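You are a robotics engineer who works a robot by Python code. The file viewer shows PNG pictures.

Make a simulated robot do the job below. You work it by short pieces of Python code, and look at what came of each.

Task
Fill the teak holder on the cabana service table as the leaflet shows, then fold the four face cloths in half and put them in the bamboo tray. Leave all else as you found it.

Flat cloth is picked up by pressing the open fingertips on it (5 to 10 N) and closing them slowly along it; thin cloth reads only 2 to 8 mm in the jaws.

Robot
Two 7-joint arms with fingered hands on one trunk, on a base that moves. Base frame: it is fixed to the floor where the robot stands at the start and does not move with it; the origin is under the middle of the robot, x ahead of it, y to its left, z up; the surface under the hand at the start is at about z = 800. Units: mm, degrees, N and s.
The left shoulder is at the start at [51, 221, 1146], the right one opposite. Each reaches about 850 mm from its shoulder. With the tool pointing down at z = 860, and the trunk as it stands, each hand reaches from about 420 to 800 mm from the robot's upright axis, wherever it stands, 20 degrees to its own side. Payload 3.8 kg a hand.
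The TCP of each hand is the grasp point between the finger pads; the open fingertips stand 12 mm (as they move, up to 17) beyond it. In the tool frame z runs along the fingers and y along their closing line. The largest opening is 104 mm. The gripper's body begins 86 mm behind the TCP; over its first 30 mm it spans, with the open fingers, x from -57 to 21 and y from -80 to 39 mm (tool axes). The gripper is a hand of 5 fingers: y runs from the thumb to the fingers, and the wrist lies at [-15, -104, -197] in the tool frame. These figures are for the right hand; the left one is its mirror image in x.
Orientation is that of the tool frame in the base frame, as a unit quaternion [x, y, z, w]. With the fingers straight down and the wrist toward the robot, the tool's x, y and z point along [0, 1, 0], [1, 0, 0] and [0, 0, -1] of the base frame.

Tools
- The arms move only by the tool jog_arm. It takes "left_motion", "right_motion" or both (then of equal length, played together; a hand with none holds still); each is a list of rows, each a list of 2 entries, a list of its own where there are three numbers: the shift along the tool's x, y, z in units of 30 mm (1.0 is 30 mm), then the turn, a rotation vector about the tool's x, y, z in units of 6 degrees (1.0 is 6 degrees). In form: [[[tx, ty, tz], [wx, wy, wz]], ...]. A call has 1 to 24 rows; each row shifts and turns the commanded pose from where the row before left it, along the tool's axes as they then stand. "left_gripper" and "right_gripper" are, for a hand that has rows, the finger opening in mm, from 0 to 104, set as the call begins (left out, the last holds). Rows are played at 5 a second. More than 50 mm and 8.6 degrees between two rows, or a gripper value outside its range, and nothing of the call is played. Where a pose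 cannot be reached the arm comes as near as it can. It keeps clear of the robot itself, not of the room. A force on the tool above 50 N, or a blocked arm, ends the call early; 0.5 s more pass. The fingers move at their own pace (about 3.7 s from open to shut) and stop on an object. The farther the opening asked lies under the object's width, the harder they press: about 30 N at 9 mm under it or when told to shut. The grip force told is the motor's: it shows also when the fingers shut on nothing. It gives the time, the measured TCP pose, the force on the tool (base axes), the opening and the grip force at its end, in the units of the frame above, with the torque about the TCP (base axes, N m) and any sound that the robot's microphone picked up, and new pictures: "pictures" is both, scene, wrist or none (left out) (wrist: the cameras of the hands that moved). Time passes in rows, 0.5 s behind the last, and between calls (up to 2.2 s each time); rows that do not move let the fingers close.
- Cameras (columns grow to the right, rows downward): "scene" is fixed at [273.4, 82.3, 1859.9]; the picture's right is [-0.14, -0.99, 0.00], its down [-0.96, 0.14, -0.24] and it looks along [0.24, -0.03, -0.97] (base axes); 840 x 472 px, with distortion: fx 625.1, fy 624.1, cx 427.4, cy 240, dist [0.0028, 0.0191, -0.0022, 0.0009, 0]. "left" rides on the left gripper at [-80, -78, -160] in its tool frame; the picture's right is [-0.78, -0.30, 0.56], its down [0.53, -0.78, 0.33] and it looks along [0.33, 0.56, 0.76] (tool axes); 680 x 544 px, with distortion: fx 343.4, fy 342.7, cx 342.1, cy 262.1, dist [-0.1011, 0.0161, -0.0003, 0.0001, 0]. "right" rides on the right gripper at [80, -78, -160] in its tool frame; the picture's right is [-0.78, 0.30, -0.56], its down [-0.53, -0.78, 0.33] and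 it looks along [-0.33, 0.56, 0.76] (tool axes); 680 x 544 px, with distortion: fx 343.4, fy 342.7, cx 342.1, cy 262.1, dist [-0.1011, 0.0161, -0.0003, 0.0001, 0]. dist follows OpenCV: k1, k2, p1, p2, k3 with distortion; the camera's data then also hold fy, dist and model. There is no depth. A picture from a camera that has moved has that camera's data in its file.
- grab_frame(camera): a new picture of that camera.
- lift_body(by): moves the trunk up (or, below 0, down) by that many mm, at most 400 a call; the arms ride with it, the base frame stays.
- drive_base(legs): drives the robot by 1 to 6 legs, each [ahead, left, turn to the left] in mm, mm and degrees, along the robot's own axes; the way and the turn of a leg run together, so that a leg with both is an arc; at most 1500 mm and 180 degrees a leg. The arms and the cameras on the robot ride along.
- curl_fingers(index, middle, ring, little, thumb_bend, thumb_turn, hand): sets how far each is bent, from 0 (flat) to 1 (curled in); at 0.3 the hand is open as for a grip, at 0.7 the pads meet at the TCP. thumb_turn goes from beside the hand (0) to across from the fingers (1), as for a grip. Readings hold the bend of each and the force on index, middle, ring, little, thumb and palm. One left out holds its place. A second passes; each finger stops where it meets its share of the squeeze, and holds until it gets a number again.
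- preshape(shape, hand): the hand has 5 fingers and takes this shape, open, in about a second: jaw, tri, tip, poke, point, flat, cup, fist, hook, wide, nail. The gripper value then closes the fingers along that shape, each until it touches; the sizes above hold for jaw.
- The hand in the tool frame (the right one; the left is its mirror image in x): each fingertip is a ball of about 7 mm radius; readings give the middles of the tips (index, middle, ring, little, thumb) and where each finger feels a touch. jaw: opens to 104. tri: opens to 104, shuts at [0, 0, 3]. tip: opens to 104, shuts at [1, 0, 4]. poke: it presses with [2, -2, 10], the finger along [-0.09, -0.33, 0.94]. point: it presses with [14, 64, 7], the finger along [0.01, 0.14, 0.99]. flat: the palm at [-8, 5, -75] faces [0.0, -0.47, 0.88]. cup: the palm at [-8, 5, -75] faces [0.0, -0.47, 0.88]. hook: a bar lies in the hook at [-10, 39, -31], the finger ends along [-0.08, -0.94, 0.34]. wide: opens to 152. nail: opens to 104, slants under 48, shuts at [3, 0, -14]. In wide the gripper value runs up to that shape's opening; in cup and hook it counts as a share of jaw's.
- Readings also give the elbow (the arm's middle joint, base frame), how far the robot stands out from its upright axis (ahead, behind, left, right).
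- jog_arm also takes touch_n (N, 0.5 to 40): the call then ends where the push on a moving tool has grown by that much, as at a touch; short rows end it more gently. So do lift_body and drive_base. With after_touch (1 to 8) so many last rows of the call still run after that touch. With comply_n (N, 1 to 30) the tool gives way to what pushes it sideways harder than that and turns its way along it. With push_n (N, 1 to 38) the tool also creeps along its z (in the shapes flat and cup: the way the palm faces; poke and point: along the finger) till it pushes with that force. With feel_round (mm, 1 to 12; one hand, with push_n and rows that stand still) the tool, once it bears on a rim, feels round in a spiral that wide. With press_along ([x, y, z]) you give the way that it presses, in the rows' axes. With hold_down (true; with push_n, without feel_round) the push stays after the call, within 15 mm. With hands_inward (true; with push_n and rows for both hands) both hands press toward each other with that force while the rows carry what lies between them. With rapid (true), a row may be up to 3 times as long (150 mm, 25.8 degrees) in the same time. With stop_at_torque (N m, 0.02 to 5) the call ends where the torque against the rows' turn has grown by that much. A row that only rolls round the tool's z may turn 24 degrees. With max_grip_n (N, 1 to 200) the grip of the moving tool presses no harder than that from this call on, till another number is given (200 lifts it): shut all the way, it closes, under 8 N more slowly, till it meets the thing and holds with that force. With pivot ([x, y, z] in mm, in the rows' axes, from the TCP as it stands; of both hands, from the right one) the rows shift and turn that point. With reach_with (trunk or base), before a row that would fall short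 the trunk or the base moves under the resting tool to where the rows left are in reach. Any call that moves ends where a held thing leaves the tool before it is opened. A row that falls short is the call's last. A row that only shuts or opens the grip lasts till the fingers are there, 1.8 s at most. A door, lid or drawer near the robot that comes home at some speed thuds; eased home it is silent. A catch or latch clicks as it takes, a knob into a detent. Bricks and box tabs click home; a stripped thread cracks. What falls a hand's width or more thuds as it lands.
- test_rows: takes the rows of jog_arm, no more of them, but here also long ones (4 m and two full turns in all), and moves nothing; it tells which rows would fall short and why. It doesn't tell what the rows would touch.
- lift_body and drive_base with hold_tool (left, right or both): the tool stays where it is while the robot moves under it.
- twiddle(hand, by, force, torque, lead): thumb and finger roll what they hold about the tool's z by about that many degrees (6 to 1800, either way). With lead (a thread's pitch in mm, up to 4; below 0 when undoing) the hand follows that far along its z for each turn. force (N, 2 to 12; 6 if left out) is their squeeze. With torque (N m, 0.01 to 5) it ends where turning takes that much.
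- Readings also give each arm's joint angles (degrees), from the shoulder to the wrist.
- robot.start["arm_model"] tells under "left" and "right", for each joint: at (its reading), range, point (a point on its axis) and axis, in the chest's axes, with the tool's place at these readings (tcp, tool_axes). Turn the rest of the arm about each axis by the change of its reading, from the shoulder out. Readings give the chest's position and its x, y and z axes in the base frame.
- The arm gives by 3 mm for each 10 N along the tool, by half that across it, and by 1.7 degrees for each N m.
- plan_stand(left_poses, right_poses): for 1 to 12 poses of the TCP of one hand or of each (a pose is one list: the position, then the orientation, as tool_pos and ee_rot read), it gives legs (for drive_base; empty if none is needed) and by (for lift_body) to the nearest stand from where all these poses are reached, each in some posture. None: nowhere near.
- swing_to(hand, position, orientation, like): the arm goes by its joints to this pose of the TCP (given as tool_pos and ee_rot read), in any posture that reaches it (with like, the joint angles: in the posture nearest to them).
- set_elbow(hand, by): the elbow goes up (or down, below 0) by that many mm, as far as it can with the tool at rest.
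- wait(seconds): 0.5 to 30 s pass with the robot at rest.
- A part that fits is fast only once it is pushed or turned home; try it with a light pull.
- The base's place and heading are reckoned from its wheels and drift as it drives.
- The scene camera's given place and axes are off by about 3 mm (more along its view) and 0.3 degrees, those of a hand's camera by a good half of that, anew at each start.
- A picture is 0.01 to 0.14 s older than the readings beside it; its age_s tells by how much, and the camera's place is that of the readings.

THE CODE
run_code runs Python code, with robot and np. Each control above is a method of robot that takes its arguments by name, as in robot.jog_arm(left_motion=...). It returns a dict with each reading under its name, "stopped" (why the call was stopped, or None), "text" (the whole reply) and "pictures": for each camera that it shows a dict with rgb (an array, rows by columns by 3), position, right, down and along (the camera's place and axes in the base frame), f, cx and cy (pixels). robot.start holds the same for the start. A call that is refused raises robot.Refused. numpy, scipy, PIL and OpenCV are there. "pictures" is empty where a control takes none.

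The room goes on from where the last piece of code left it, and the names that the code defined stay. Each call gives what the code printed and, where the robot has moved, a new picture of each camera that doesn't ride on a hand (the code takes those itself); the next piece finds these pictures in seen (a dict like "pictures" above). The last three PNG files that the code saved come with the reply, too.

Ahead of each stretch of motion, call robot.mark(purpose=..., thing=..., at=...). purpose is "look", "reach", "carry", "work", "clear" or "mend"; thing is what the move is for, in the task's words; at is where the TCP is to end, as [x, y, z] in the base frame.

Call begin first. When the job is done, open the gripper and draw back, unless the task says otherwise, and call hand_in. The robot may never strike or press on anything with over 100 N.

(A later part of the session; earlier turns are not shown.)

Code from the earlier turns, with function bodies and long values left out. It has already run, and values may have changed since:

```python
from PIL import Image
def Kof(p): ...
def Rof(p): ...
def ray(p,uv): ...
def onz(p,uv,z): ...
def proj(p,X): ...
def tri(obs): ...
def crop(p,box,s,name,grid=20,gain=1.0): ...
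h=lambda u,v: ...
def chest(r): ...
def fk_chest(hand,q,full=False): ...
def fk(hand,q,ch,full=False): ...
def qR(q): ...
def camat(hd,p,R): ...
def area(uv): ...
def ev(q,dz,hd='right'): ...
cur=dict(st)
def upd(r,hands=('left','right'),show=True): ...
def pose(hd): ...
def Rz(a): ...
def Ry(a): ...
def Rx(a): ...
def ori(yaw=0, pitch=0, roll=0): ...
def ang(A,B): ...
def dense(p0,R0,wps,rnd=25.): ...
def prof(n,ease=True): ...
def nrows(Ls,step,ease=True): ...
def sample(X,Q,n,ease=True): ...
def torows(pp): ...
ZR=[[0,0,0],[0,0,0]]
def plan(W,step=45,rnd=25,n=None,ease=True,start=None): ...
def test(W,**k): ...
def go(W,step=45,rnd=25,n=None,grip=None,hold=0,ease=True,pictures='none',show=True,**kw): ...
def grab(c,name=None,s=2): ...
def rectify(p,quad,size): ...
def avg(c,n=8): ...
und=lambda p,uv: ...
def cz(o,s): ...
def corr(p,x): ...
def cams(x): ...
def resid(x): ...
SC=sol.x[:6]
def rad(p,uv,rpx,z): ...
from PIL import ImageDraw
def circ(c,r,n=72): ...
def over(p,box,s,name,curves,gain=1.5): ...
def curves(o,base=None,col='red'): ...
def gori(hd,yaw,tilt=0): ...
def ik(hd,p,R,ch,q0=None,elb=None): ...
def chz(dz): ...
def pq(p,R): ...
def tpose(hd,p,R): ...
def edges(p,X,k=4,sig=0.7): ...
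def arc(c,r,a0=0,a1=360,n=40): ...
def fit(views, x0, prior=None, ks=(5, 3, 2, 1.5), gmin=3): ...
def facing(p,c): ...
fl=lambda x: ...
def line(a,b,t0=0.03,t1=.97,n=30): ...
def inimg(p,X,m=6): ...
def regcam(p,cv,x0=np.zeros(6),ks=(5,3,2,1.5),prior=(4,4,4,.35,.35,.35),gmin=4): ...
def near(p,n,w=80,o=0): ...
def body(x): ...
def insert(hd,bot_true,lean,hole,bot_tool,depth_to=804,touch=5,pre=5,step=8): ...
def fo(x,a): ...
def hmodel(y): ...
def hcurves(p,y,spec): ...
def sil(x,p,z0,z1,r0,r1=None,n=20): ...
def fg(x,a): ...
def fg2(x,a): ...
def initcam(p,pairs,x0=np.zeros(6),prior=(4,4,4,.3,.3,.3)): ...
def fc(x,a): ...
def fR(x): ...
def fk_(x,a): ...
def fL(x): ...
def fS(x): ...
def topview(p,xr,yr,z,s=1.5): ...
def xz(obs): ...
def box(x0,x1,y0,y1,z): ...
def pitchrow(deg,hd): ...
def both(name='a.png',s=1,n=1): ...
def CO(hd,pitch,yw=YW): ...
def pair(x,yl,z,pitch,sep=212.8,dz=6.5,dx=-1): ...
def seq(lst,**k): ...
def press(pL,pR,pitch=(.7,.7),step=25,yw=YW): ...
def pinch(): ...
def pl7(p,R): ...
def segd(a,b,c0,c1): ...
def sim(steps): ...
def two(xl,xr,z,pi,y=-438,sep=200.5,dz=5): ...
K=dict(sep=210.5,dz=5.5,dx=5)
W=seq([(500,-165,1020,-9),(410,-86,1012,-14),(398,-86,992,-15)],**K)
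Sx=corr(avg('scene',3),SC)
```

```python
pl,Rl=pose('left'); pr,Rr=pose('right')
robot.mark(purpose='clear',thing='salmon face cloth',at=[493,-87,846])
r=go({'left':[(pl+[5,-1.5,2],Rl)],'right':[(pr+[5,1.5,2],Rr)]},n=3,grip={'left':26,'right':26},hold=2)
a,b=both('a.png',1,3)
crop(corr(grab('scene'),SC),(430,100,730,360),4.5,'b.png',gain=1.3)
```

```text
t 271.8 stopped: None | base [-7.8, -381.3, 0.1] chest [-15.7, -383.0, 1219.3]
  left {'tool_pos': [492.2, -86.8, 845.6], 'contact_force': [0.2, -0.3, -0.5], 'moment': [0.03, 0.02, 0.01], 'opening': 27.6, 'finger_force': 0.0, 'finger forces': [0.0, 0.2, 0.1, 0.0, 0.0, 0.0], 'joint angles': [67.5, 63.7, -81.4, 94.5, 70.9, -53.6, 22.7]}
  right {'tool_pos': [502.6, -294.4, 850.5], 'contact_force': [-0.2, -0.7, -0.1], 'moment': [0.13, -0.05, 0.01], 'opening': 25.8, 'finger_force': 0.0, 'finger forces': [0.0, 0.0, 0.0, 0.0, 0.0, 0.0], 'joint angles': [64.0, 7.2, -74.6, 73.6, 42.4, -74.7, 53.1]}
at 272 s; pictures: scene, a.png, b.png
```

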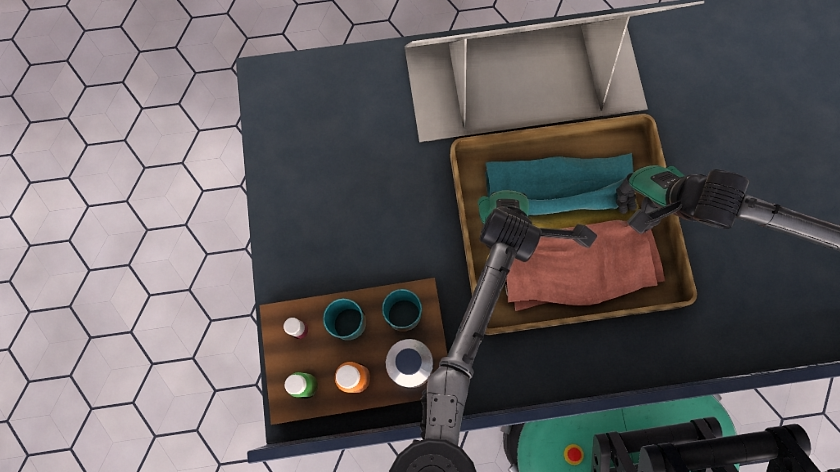

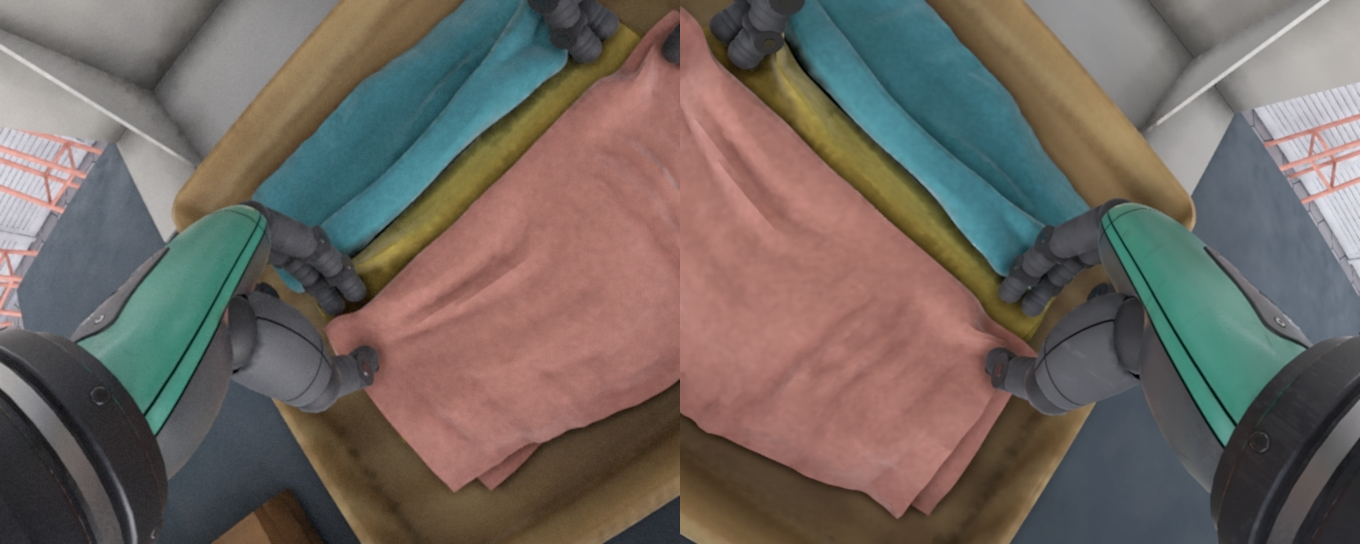

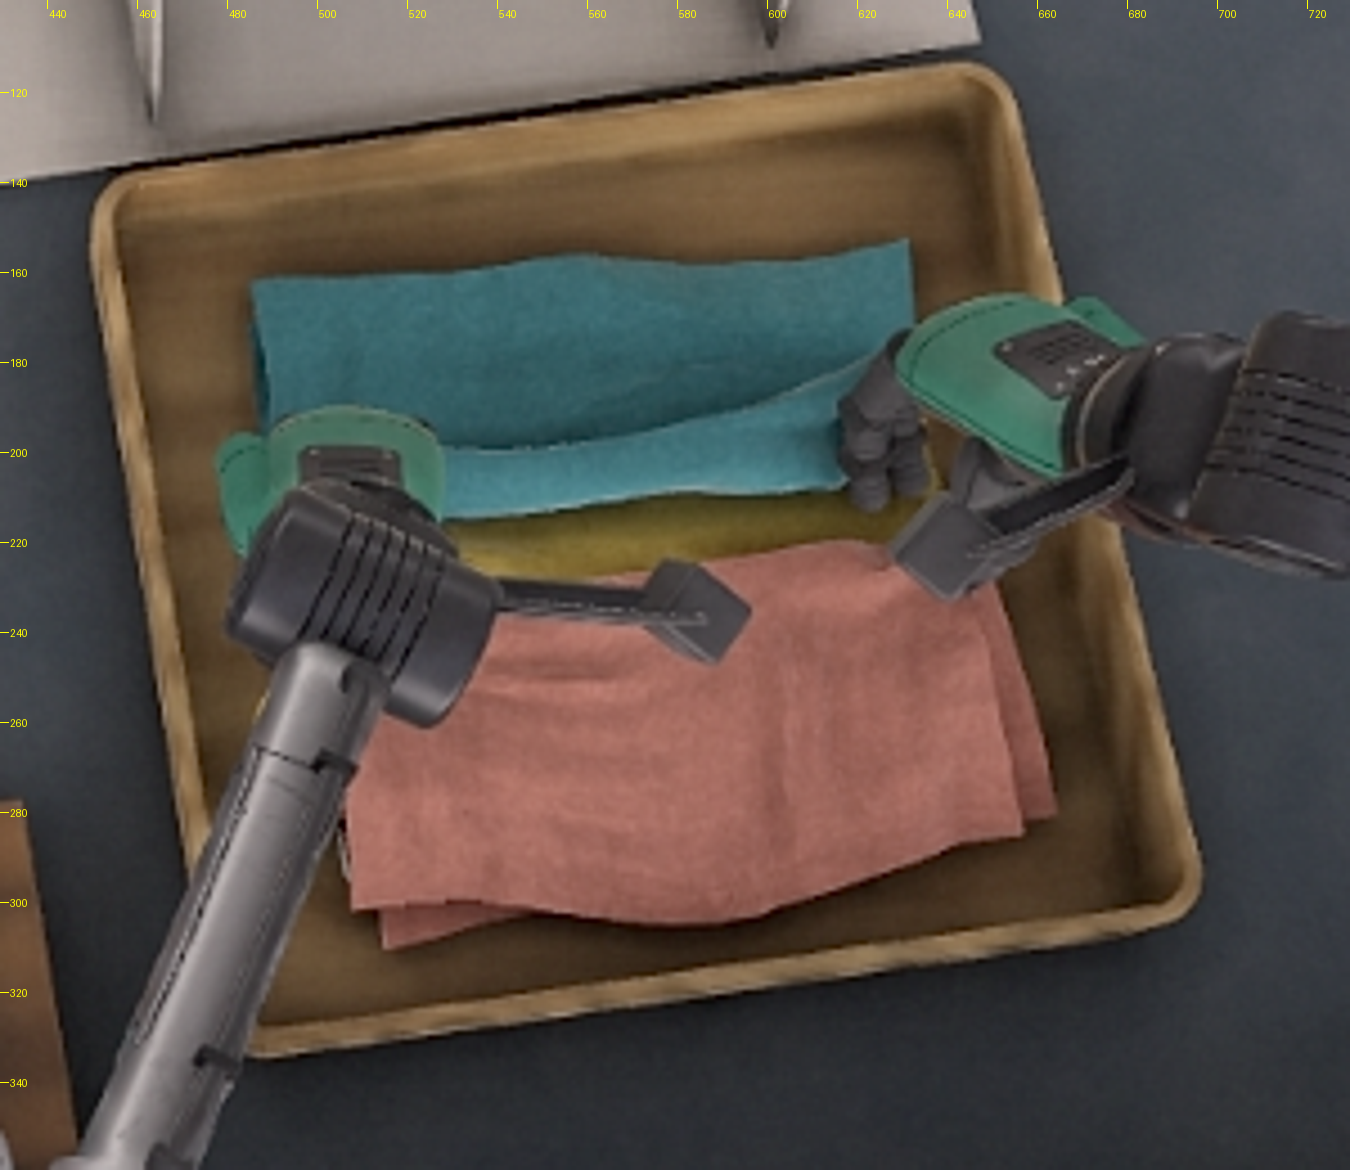

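```python
pl,Rl=pose('left'); pr,Rr=pose('right')
T=pair(600,-100,892,-8,sep=176,dz=5.5,dx=-3)
W={'left':[(pl+[-2,0,50],Rl),(np.array([560,-96,905.]),CO('left',-10)),T['left']],'right':[(pr+[-2,0,50],Rr),(np.array([562,-282,910.]),CO('right',-10)),T['right']]}
test(W,step=25,rnd=20)
robot.mark(purpose='mend',thing='teal face cloth',at=[600,-100,892])
r=go(W,step=25,rnd=20)
a,b=both('a.png',1,4); Sx=corr(avg('scene',4),SC)
im=Image.new('RGB',(1500,1290))
for j,z in enumerate((815,828,841)):
    for i,(p,dz) in enumerate(((a,-5),(b,3),(Sx,0))):
        t=topview(p,(440,700),(-340,-40),z+dz,1.62); ImageDraw.Draw(t).text((200,400),f'z={z}',fill='white'); im.paste(t,(i*500,j*430))
im=Image.fromarray((255*(np.asarray(im)/255.)**.7).astype(np.uint8)); im.save('b.png')
```

```text
8 rows: every row is in reach
left fingertips at the last pose, as now bent (base frame): [[617.0, -113.0, 885.0], [621.0, -96.0, 885.0], [606.0, -74.0, 947.0], [609.0, -63.0, 953.0], [580.0, -96.0, 892.0]]
right fingertips at the last pose, as now bent (base frame): [[615.0, -264.0, 890.0], [618.0, -281.0, 890.0], [604.0, -303.0, 953.0], [606.0, -314.0, 958.0], [577.0, -281.0, 897.0]]
t 274.0 stopped: None | base [-7.8, -381.3, 0.1] chest [-15.9, -383.1, 1220.3]
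  left {'tool_pos': [600.7, -99.6, 891.1], 'contact_force': [0.4, -0.5, 0.0], 'moment': [0.06, 0.05, 0.02], 'opening': 27.6, 'finger_force': 0.1, 'finger forces': [0.0, 0.0, 0.0, 0.0, 0.1, 0.0], 'joint angles': [73.8, 49.3, -78.5, 74.4, 72.5, -54.0, 15.2]}
  right {'tool_pos': [596.8, -276.4, 897.4], 'contact_force': [-0.5, -0.3, -0.4], 'moment': [0.05, -0.11, -0.01], 'opening': 25.8, 'finger_force': 0.0, 'finger forces': [0.1, 0.0, 0.0, 0.0, 0.1, 0.1], 'joint angles': [74.8, -4.5, -75.8, 48.4, 46.7, -65.3, 44.2]}
at 274 s; pictures: scene, a.png, b.png
```

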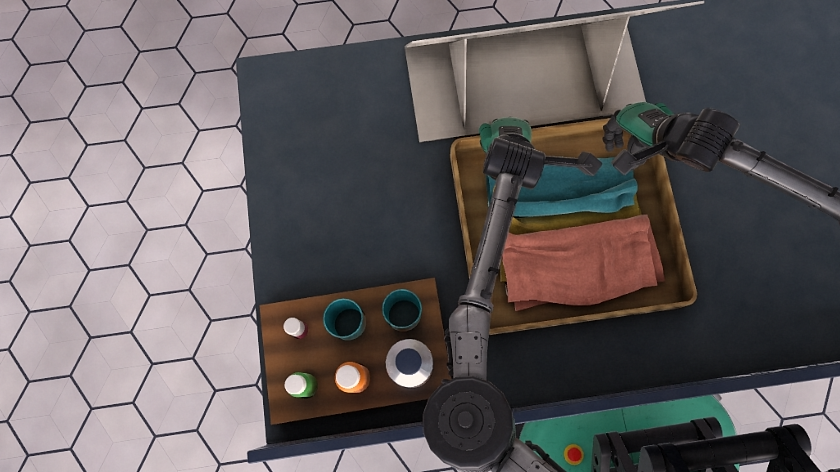

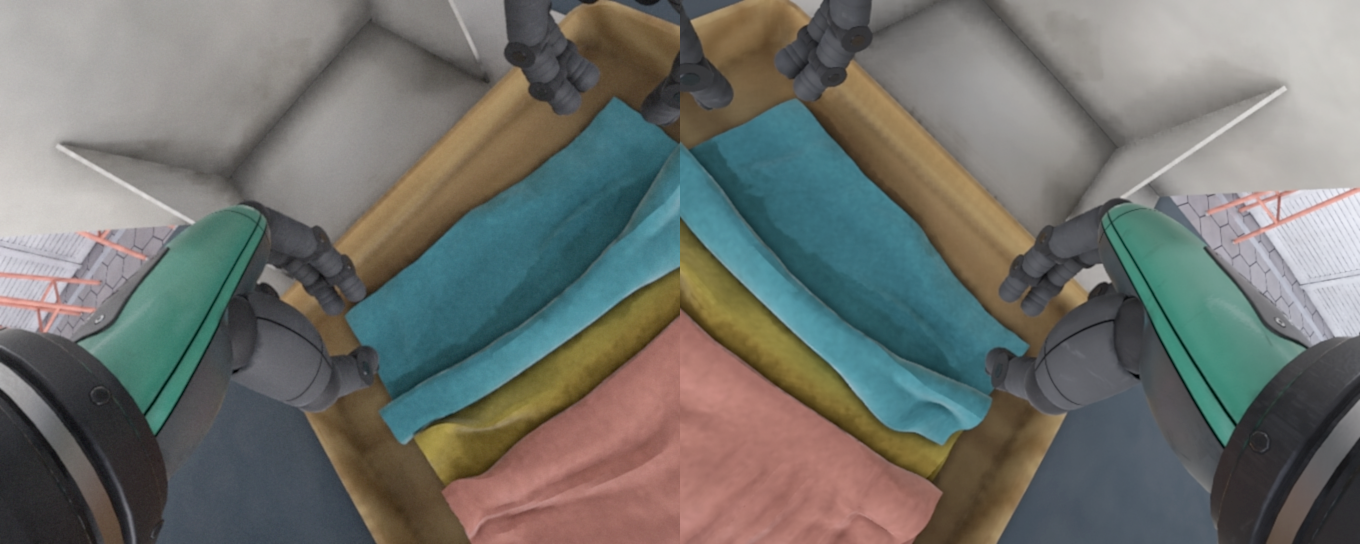

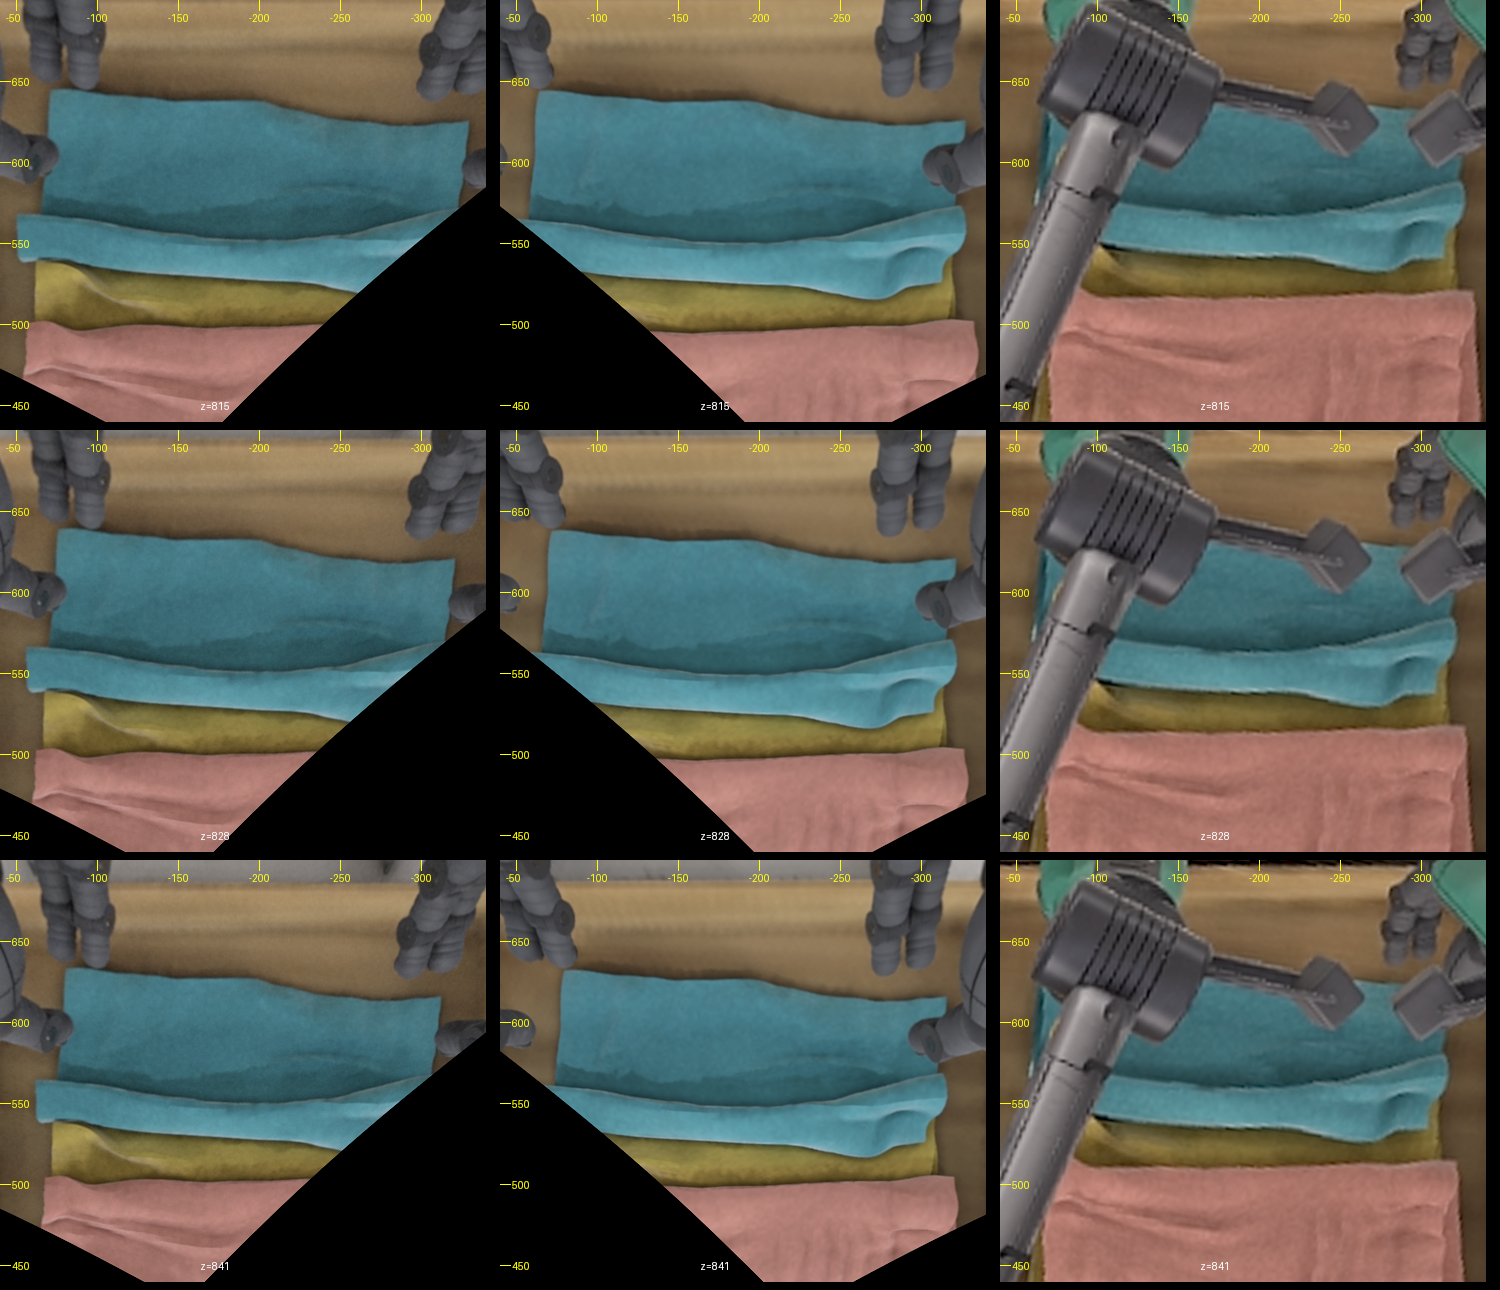

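```python
robot.mark(purpose='mend',thing='teal face cloth',at=[599,-104,824])
W={'left':[(np.array([603,-104,850.]),CO('left',-6)),(np.array([599,-104,829.]),CO('left',-6))],'right':[(np.array([592,-276,856.]),CO('right',-6)),(np.array([586,-276,834.5]),CO('right',-6))]}
r=go(W,step=13,rnd=10,grip={'left':12,'right':12}); assert not r['stopped']
r=upd(robot.jog_arm(left_motion=[ZR]*6,right_motion=[ZR]*6,push_n=2.5))
for hd in('left','right'):
    p,R=pose(hd); print((np.array(cur[hd+'_fingertips'])@R.T+p).round(1)[[0,1,4]].tolist())
a,b=both('a.png',1,3)
```

```text
t 276.5 stopped: None | base [-7.8, -381.3, 0.1] chest [-15.7, -383.0, 1219.9]
  left {'tool_pos': [598.8, -105.3, 829.5], 'contact_force': [0.4, 0.0, -0.3], 'moment': [-0.03, 0.04, -0.02], 'opening': 13.3, 'finger_force': 0.1, 'finger forces': [0.1, 0.0, 0.1, 0.0, 0.0, 0.0], 'joint angles': [67.8, 47.3, -79.7, 71.4, 69.1, -44.9, 15.6]}
  right {'tool_pos': [586.9, -275.9, 834.4], 'contact_force': [-0.4, -0.4, 0.0], 'moment': [0.05, -0.07, 0.0], 'opening': 11.7, 'finger_force': 0.0, 'finger forces': [0.0, 0.0, 0.0, 0.0, 0.1, 0.0], 'joint angles': [72.8, -3.8, -87.2, 48.0, 47.7, -56.0, 51.5]}
t 278.3 stopped: None | base [-7.8, -381.3, 0.1] chest [-16.0, -383.0, 1219.9]
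  left {'tool_pos': [598.1, -104.8, 823.8], 'contact_force': [0.4, 0.1, 0.4], 'moment': [-0.02, 0.03, -0.01], 'opening': 13.1, 'finger_force': 0.1, 'finger forces': [0.0, 0.0, 0.1, 0.0, 0.0, 0.1], 'joint angles': [67.2, 47.0, -79.7, 70.9, 68.9, -44.2, 15.5]}
  right {'tool_pos': [586.0, -276.2, 828.8], 'contact_force': [0.0, 0.1, 1.4], 'moment': [0.07, -0.1, 0.01], 'opening': 11.7, 'finger_force': 0.2, 'finger forces': [0.0, 0.0, 0.0, 0.0, 0.0, 0.1], 'joint angles': [72.3, -4.0, -87.3, 47.5, 47.3, -55.4, 51.5]}
[[608.9, -116.4, 818.2], [612.7, -98.6, 820.2], [584.1, -101.3, 822.0]]
[[595.5, -264.7, 823.8], [599.5, -282.8, 824.0], [571.5, -279.7, 827.4]]
at 278 s; pictures: scene, a.png
```

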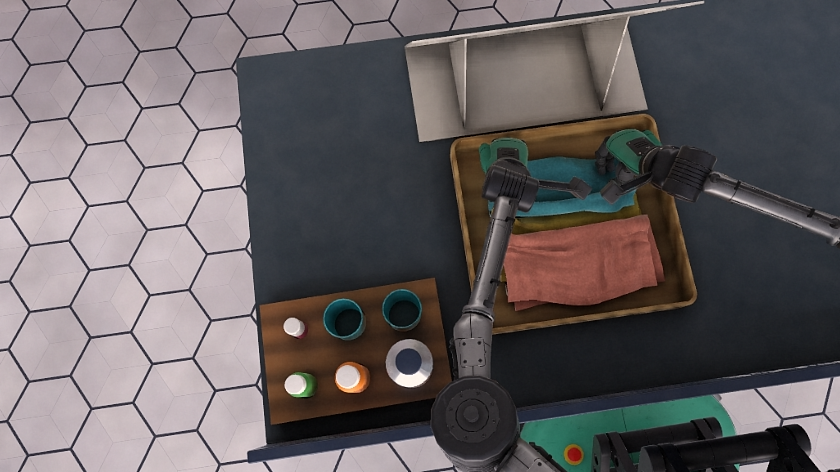

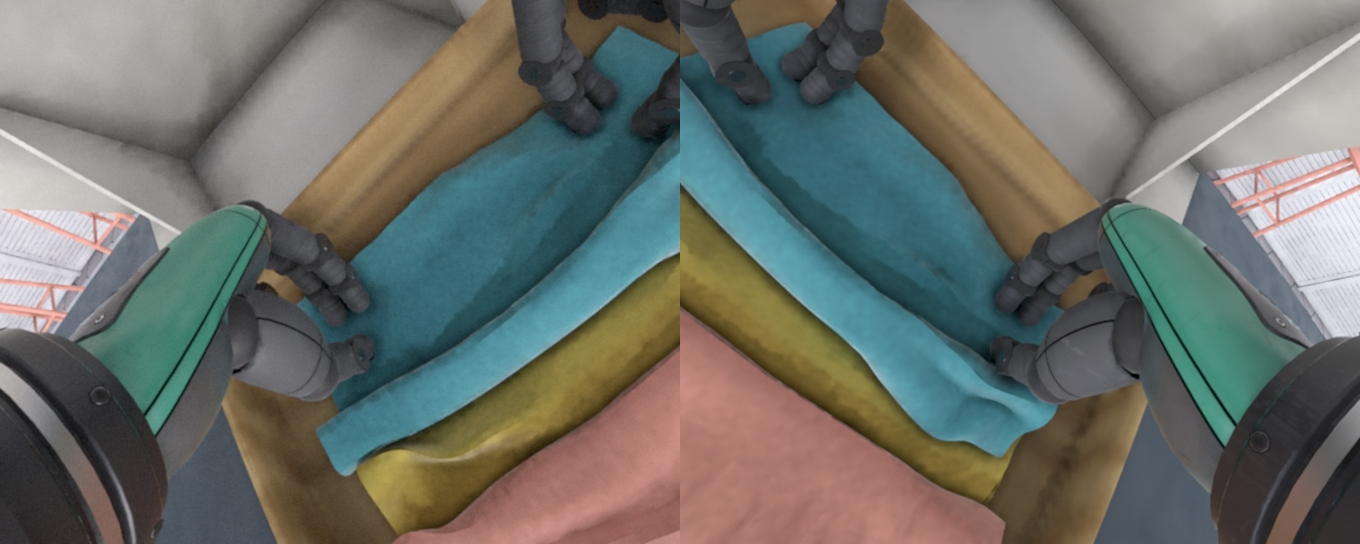

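```python
def rowsfor(hd,d,n):
    p,R=pose(hd); return [[(R.T@np.array(d,float)/n/30).round(4).tolist(),[0,0,0]]]*n
robot.mark(purpose='mend',thing='teal face cloth',at=[593,-101,825])
r=upd(robot.jog_arm(left_motion=rowsfor('left',[-4,4,1.0],7),right_motion=rowsfor('right',[7,-4,1.6],7),left_gripper=52,right_gripper=52,push_n=1.8))
for hd in('left','right'):
    p,R=pose(hd); print((np.array(cur[hd+'_fingertips'])@R.T+p).round(1)[[0,1,4]].tolist())
a,b=both('a.png',1,3)
crop(corr(avg('scene',3),SC),(430,100,730,360),4.5,'b.png',gain=1.3)
```

```text
t 280.2 stopped: None | base [-7.8, -381.3, 0.1] chest [-16.3, -383.2, 1219.9]
  left {'tool_pos': [593.6, -100.8, 824.3], 'contact_force': [-0.3, -0.2, 2.9], 'moment': [0.0, -0.06, -0.02], 'opening': 50.6, 'finger_force': 0.1, 'finger forces': [0.0, 0.0, 0.0, 0.0, 0.0, 0.1], 'joint angles': [66.9, 48.2, -79.5, 72.3, 68.8, -44.0, 15.7]}
  right {'tool_pos': [592.4, -280.5, 828.4], 'contact_force': [-0.4, -0.4, 0.6], 'moment': [0.06, -0.08, 0.0], 'opening': 50.4, 'finger_force': 0.0, 'finger forces': [0.0, 0.1, 0.0, 0.0, 0.0, 0.1], 'joint angles': [72.3, -4.4, -86.8, 45.4, 47.9, -54.7, 49.8]}
[[623.3, -116.5, 817.2], [626.9, -99.9, 816.6], [559.9, -93.1, 824.2]]
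[[623.2, -264.7, 822.0], [625.5, -282.7, 821.1], [560.0, -288.3, 828.7]]
at 280 s; pictures: scene, a.png, b.png
```

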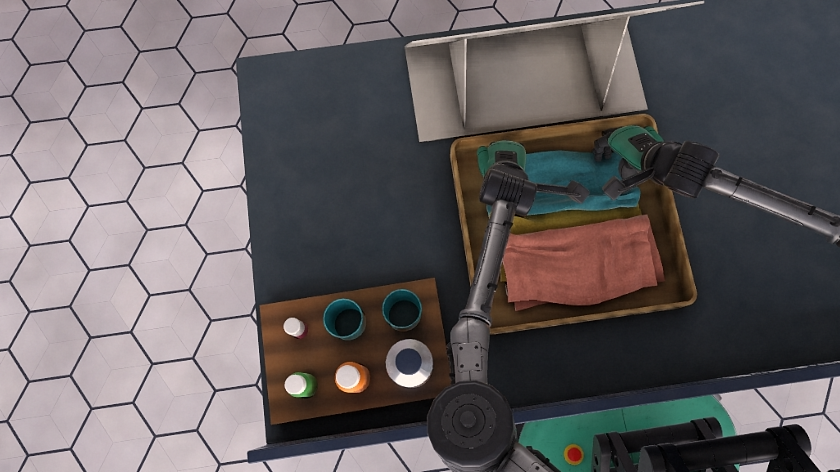

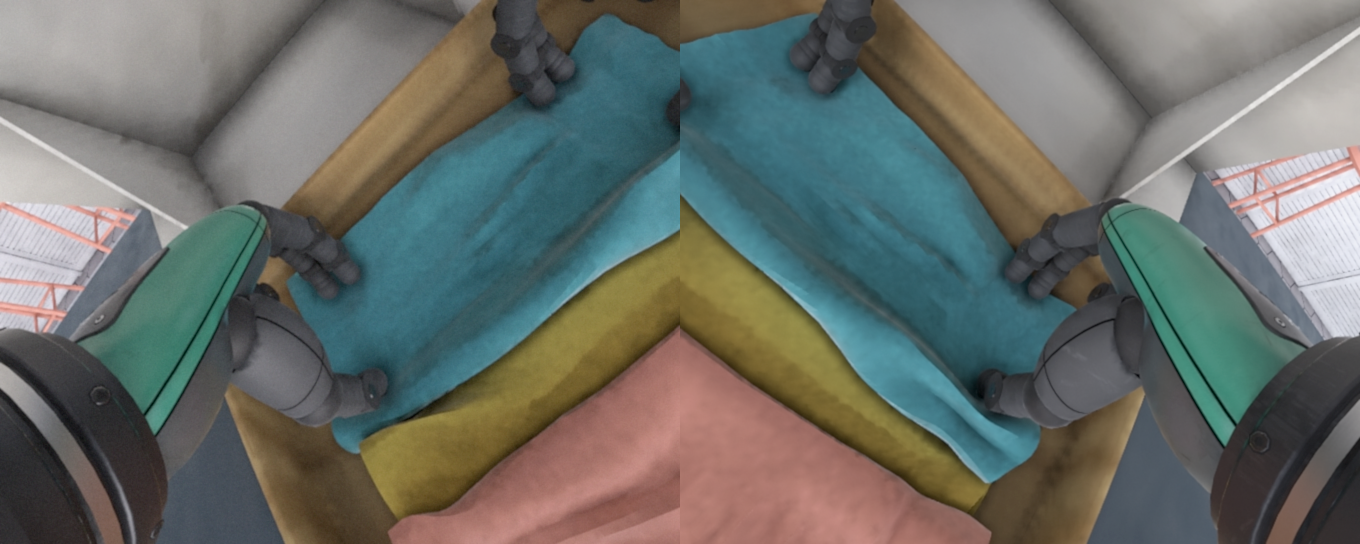

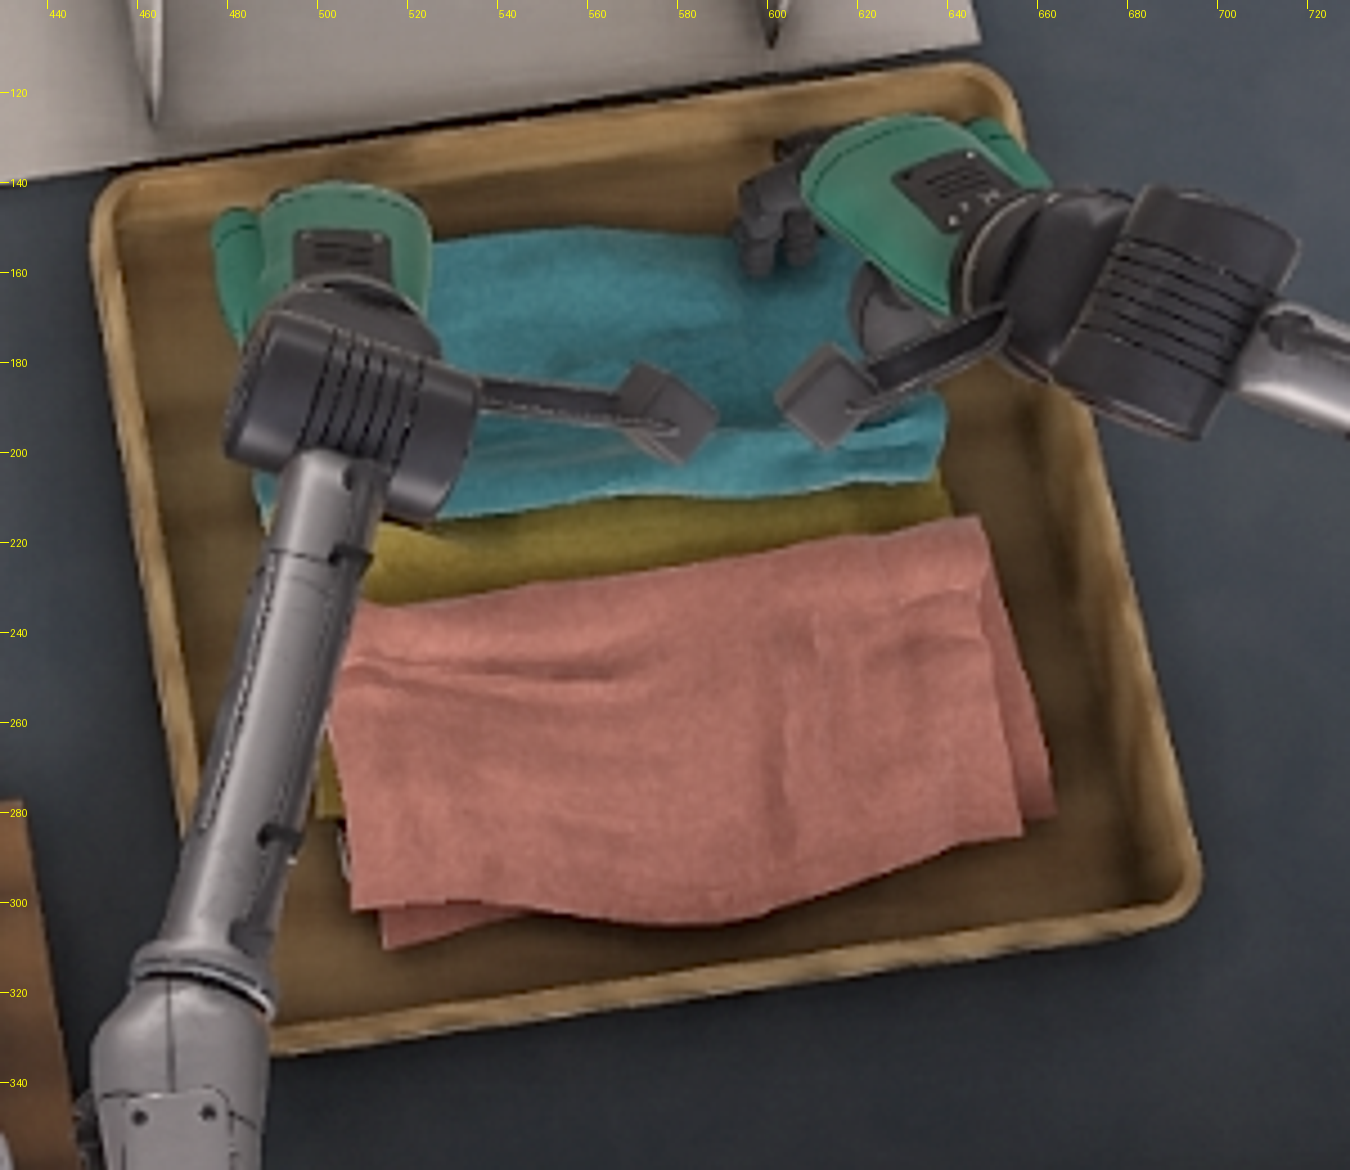

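```python
Sx=corr(avg('scene',4),SC)
im=Image.new('RGB',(1500,1100))
for i,(p,dz) in enumerate(((a,-5),(b,3))):
    t=topview(p,(480,690),(-345,-45),818+dz,2.45); im.paste(t,(i*750,0))
im=Image.fromarray((255*(np.asarray(im)/255.)**.65).astype(np.uint8))
im.paste(crop(b,(160,300,400,490),3,None,gain=1.5),(0,525)); im.paste(crop(a,(480,0,680,190),3,None,gain=1.6),(750,525)); im.save('a.png')
```

```text
at 280 s; pictures: a.png
```

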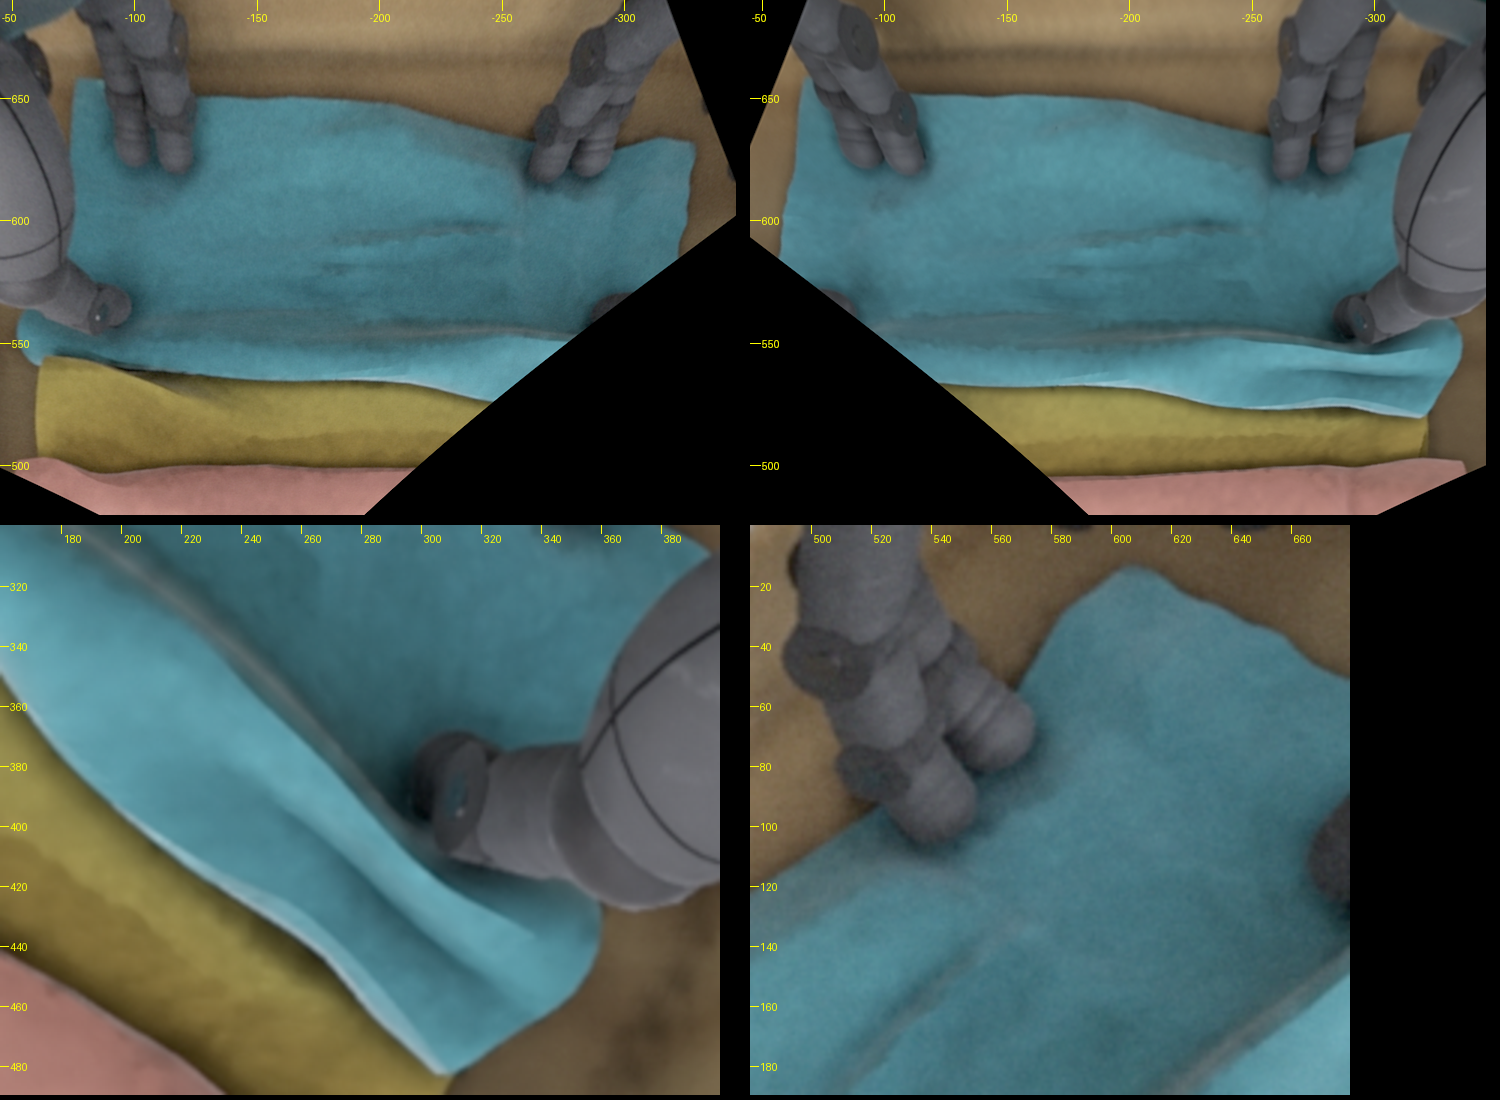

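```python
pr,Rr=pose('right')
robot.mark(purpose='mend',thing='teal face cloth',at=[610,-281,828])
r=go({'right':[(pr+[0,0,8],Rr),(np.array([589,-283,836.]),Rr),(np.array([588,-283,829.]),Rr)]},n=7,rnd=3,grip={'right':14})
r=upd(robot.jog_arm(right_motion=[ZR]*4,push_n=3.2),['right'])
p,R=pose('right'); print((np.array(cur['right_fingertips'])@R.T+p).round(1)[[0,1,4]].tolist())
r=upd(robot.jog_arm(right_motion=[rowsfor('right',[s,s*.1,0],1)[0] for s in(3,5,6,5,4)],push_n=3.2),['right'])
a,b=both('b.png',1,3)
im=Image.new('RGB',(1500,520))
for i,(p,dz) in enumerate(((a,-5),(b,3))):
    t=topview(p,(480,690),(-345,-45),818+dz,2.45); im.paste(t,(i*750,0))
im=Image.fromarray((255*(np.asarray(im)/255.)**.65).astype(np.uint8)); im.save('a.png')
```

```text
t 282.2 stopped: None | base [-7.8, -381.3, 0.1] chest [-16.3, -383.2, 1219.9]
  right {'tool_pos': [587.9, -282.8, 829.1], 'contact_force': [-0.4, -0.7, 1.5], 'moment': [0.03, -0.04, 0.0], 'opening': 14.7, 'finger_force': 0.0, 'finger forces': [0.1, 0.0, 0.0, 0.1, 0.0, 0.0], 'joint angles': [72.1, -3.0, -86.8, 48.2, 47.1, -55.5, 51.1]}
t 283.1 stopped: None | base [-7.8, -381.3, 0.1] chest [-16.3, -383.2, 1219.9]
  right {'tool_pos': [587.8, -282.6, 828.8], 'contact_force': [-0.6, -0.7, 2.6], 'moment': [0.04, -0.06, 0.01], 'opening': 14.0, 'finger_force': 0.1, 'finger forces': [0.0, 0.1, 0.1, 0.0, 0.0, 0.0], 'joint angles': [72.0, -2.9, -86.8, 48.3, 47.0, -55.5, 51.2]}
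[[599.4, -270.8, 823.7], [602.2, -288.7, 822.4], [573.3, -285.7, 826.9]]
t 284.5 stopped: None | base [-7.8, -381.3, 0.1] chest [-16.6, -383.3, 1219.9]
  right {'tool_pos': [610.7, -280.4, 827.8], 'contact_force': [-1.3, -0.9, 3.4], 'moment': [0.03, -0.08, 0.0], 'opening': 15.0, 'finger_force': 0.0, 'finger forces': [0.0, 0.0, 0.0, 0.0, 0.0, 0.1], 'joint angles': [72.5, -10.0, -84.5, 33.5, 50.3, -51.5, 42.7]}
at 285 s; pictures: scene, b.png, a.png
```

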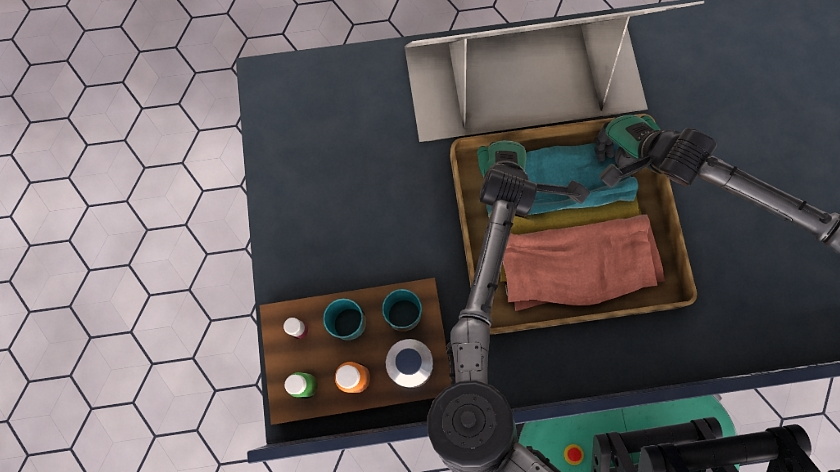

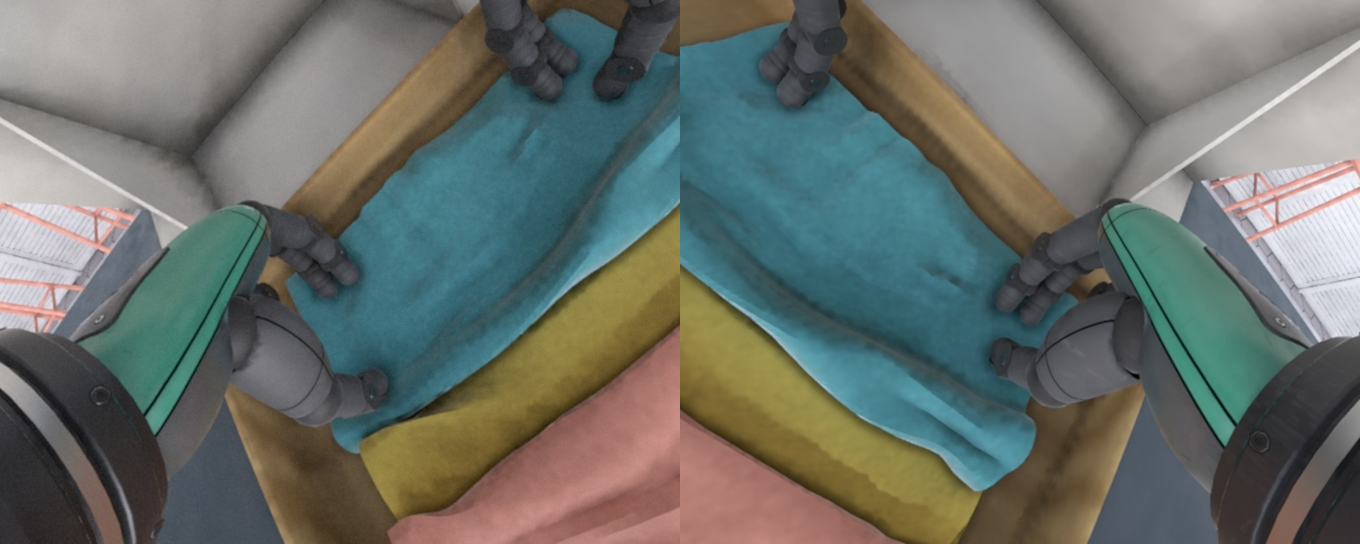

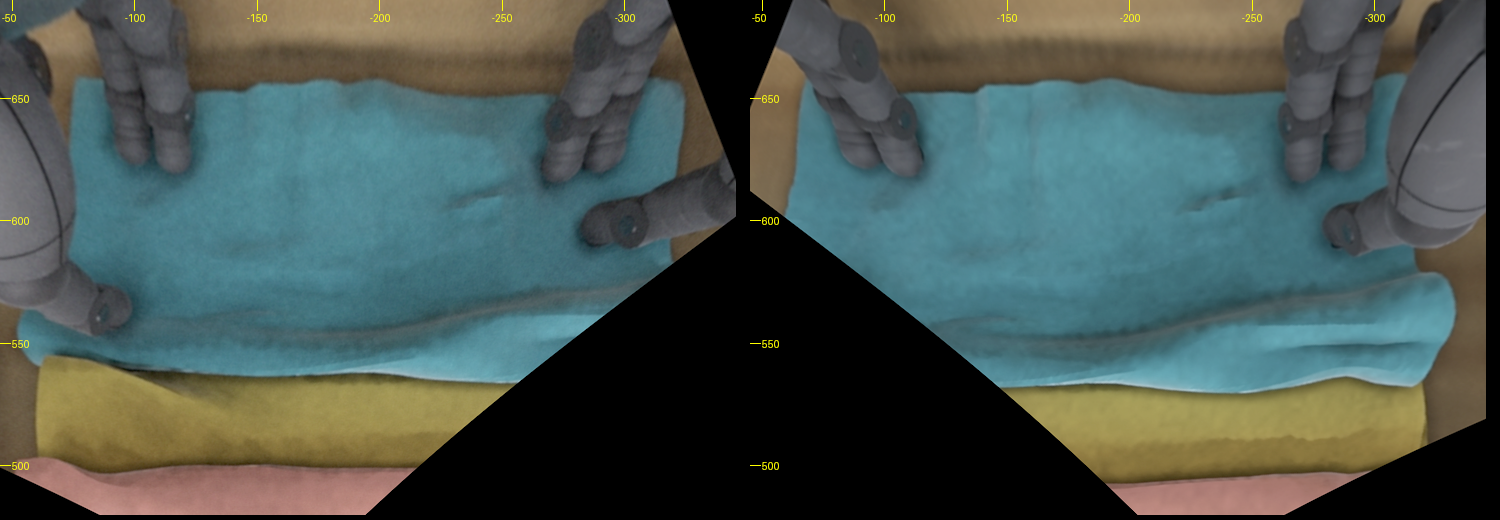

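```python
pl,Rl=pose('left'); pr,Rr=pose('right')
robot.mark(purpose='clear',thing='face cloths in the bamboo tray',at=[470,-230,1040])
r=go({'left':[(pl+[-1,0,42],Rl)],'right':[(pr+[-3,0,42],Rr)]},step=22,show=False); assert not r['stopped']
W={'left':[(np.array([575,-115,930.]),Rl),(np.array([470,-230,1040.]),CO('left',0))],'right':[(np.array([585,-310,935.]),Rr),(np.array([470,-530,1045.]),CO('right',0))]}
test(W,step=35,rnd=40)
r=go(W,step=35,rnd=40,grip={'left':80,'right':80})
print(cur['left_elbow'],cur['right_elbow'])
a,b=both('a.png',1,4); Sx=corr(avg('scene',8),SC)
crop(Sx,(430,100,730,360),4.5,'b.png',gain=1.3); crop(Sx,(240,260,480,440),5,'c.png',gain=1.3)
```

```text
12 rows: every row is in reach
left fingertips at the last pose, as now bent (base frame): [[501.0, -246.0, 1035.0], [505.0, -228.0, 1035.0], [469.0, -204.0, 1095.0], [471.0, -193.0, 1102.0], [438.0, -223.0, 1037.0]]
right fingertips at the last pose, as now bent (base frame): [[484.0, -518.0, 1042.0], [489.0, -535.0, 1042.0], [471.0, -556.0, 1101.0], [472.0, -567.0, 1108.0], [457.0, -533.0, 1043.0]]
t 288.5 stopped: None | base [-7.8, -381.3, 0.1] chest [-15.5, -383.1, 1220.0]
  left {'tool_pos': [470.8, -229.8, 1039.7], 'contact_force': [0.1, 0.0, -0.1], 'moment': [-0.01, 0.02, 0.0], 'opening': 77.3, 'finger_force': 0.1, 'finger forces': [0.1, 0.0, 0.0, 0.0, 0.0, 0.0], 'joint angles': [81.7, 59.5, -72.7, 122.4, 59.8, -75.0, 51.2]}
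  right {'tool_pos': [471.9, -529.6, 1045.7], 'contact_force': [-0.4, -0.3, -0.3], 'moment': [0.05, -0.08, -0.01], 'opening': 80.5, 'finger_force': 0.0, 'finger forces': [0.0, 0.0, 0.0, 0.1, 0.0, 0.0], 'joint angles': [82.2, 59.5, -72.2, 122.5, 60.7, -75.6, 51.3]}
[191.0, 77.0, 1188.0] [198.0, -840.0, 1190.0]
at 289 s; pictures: scene, a.png, b.png, c.png
```

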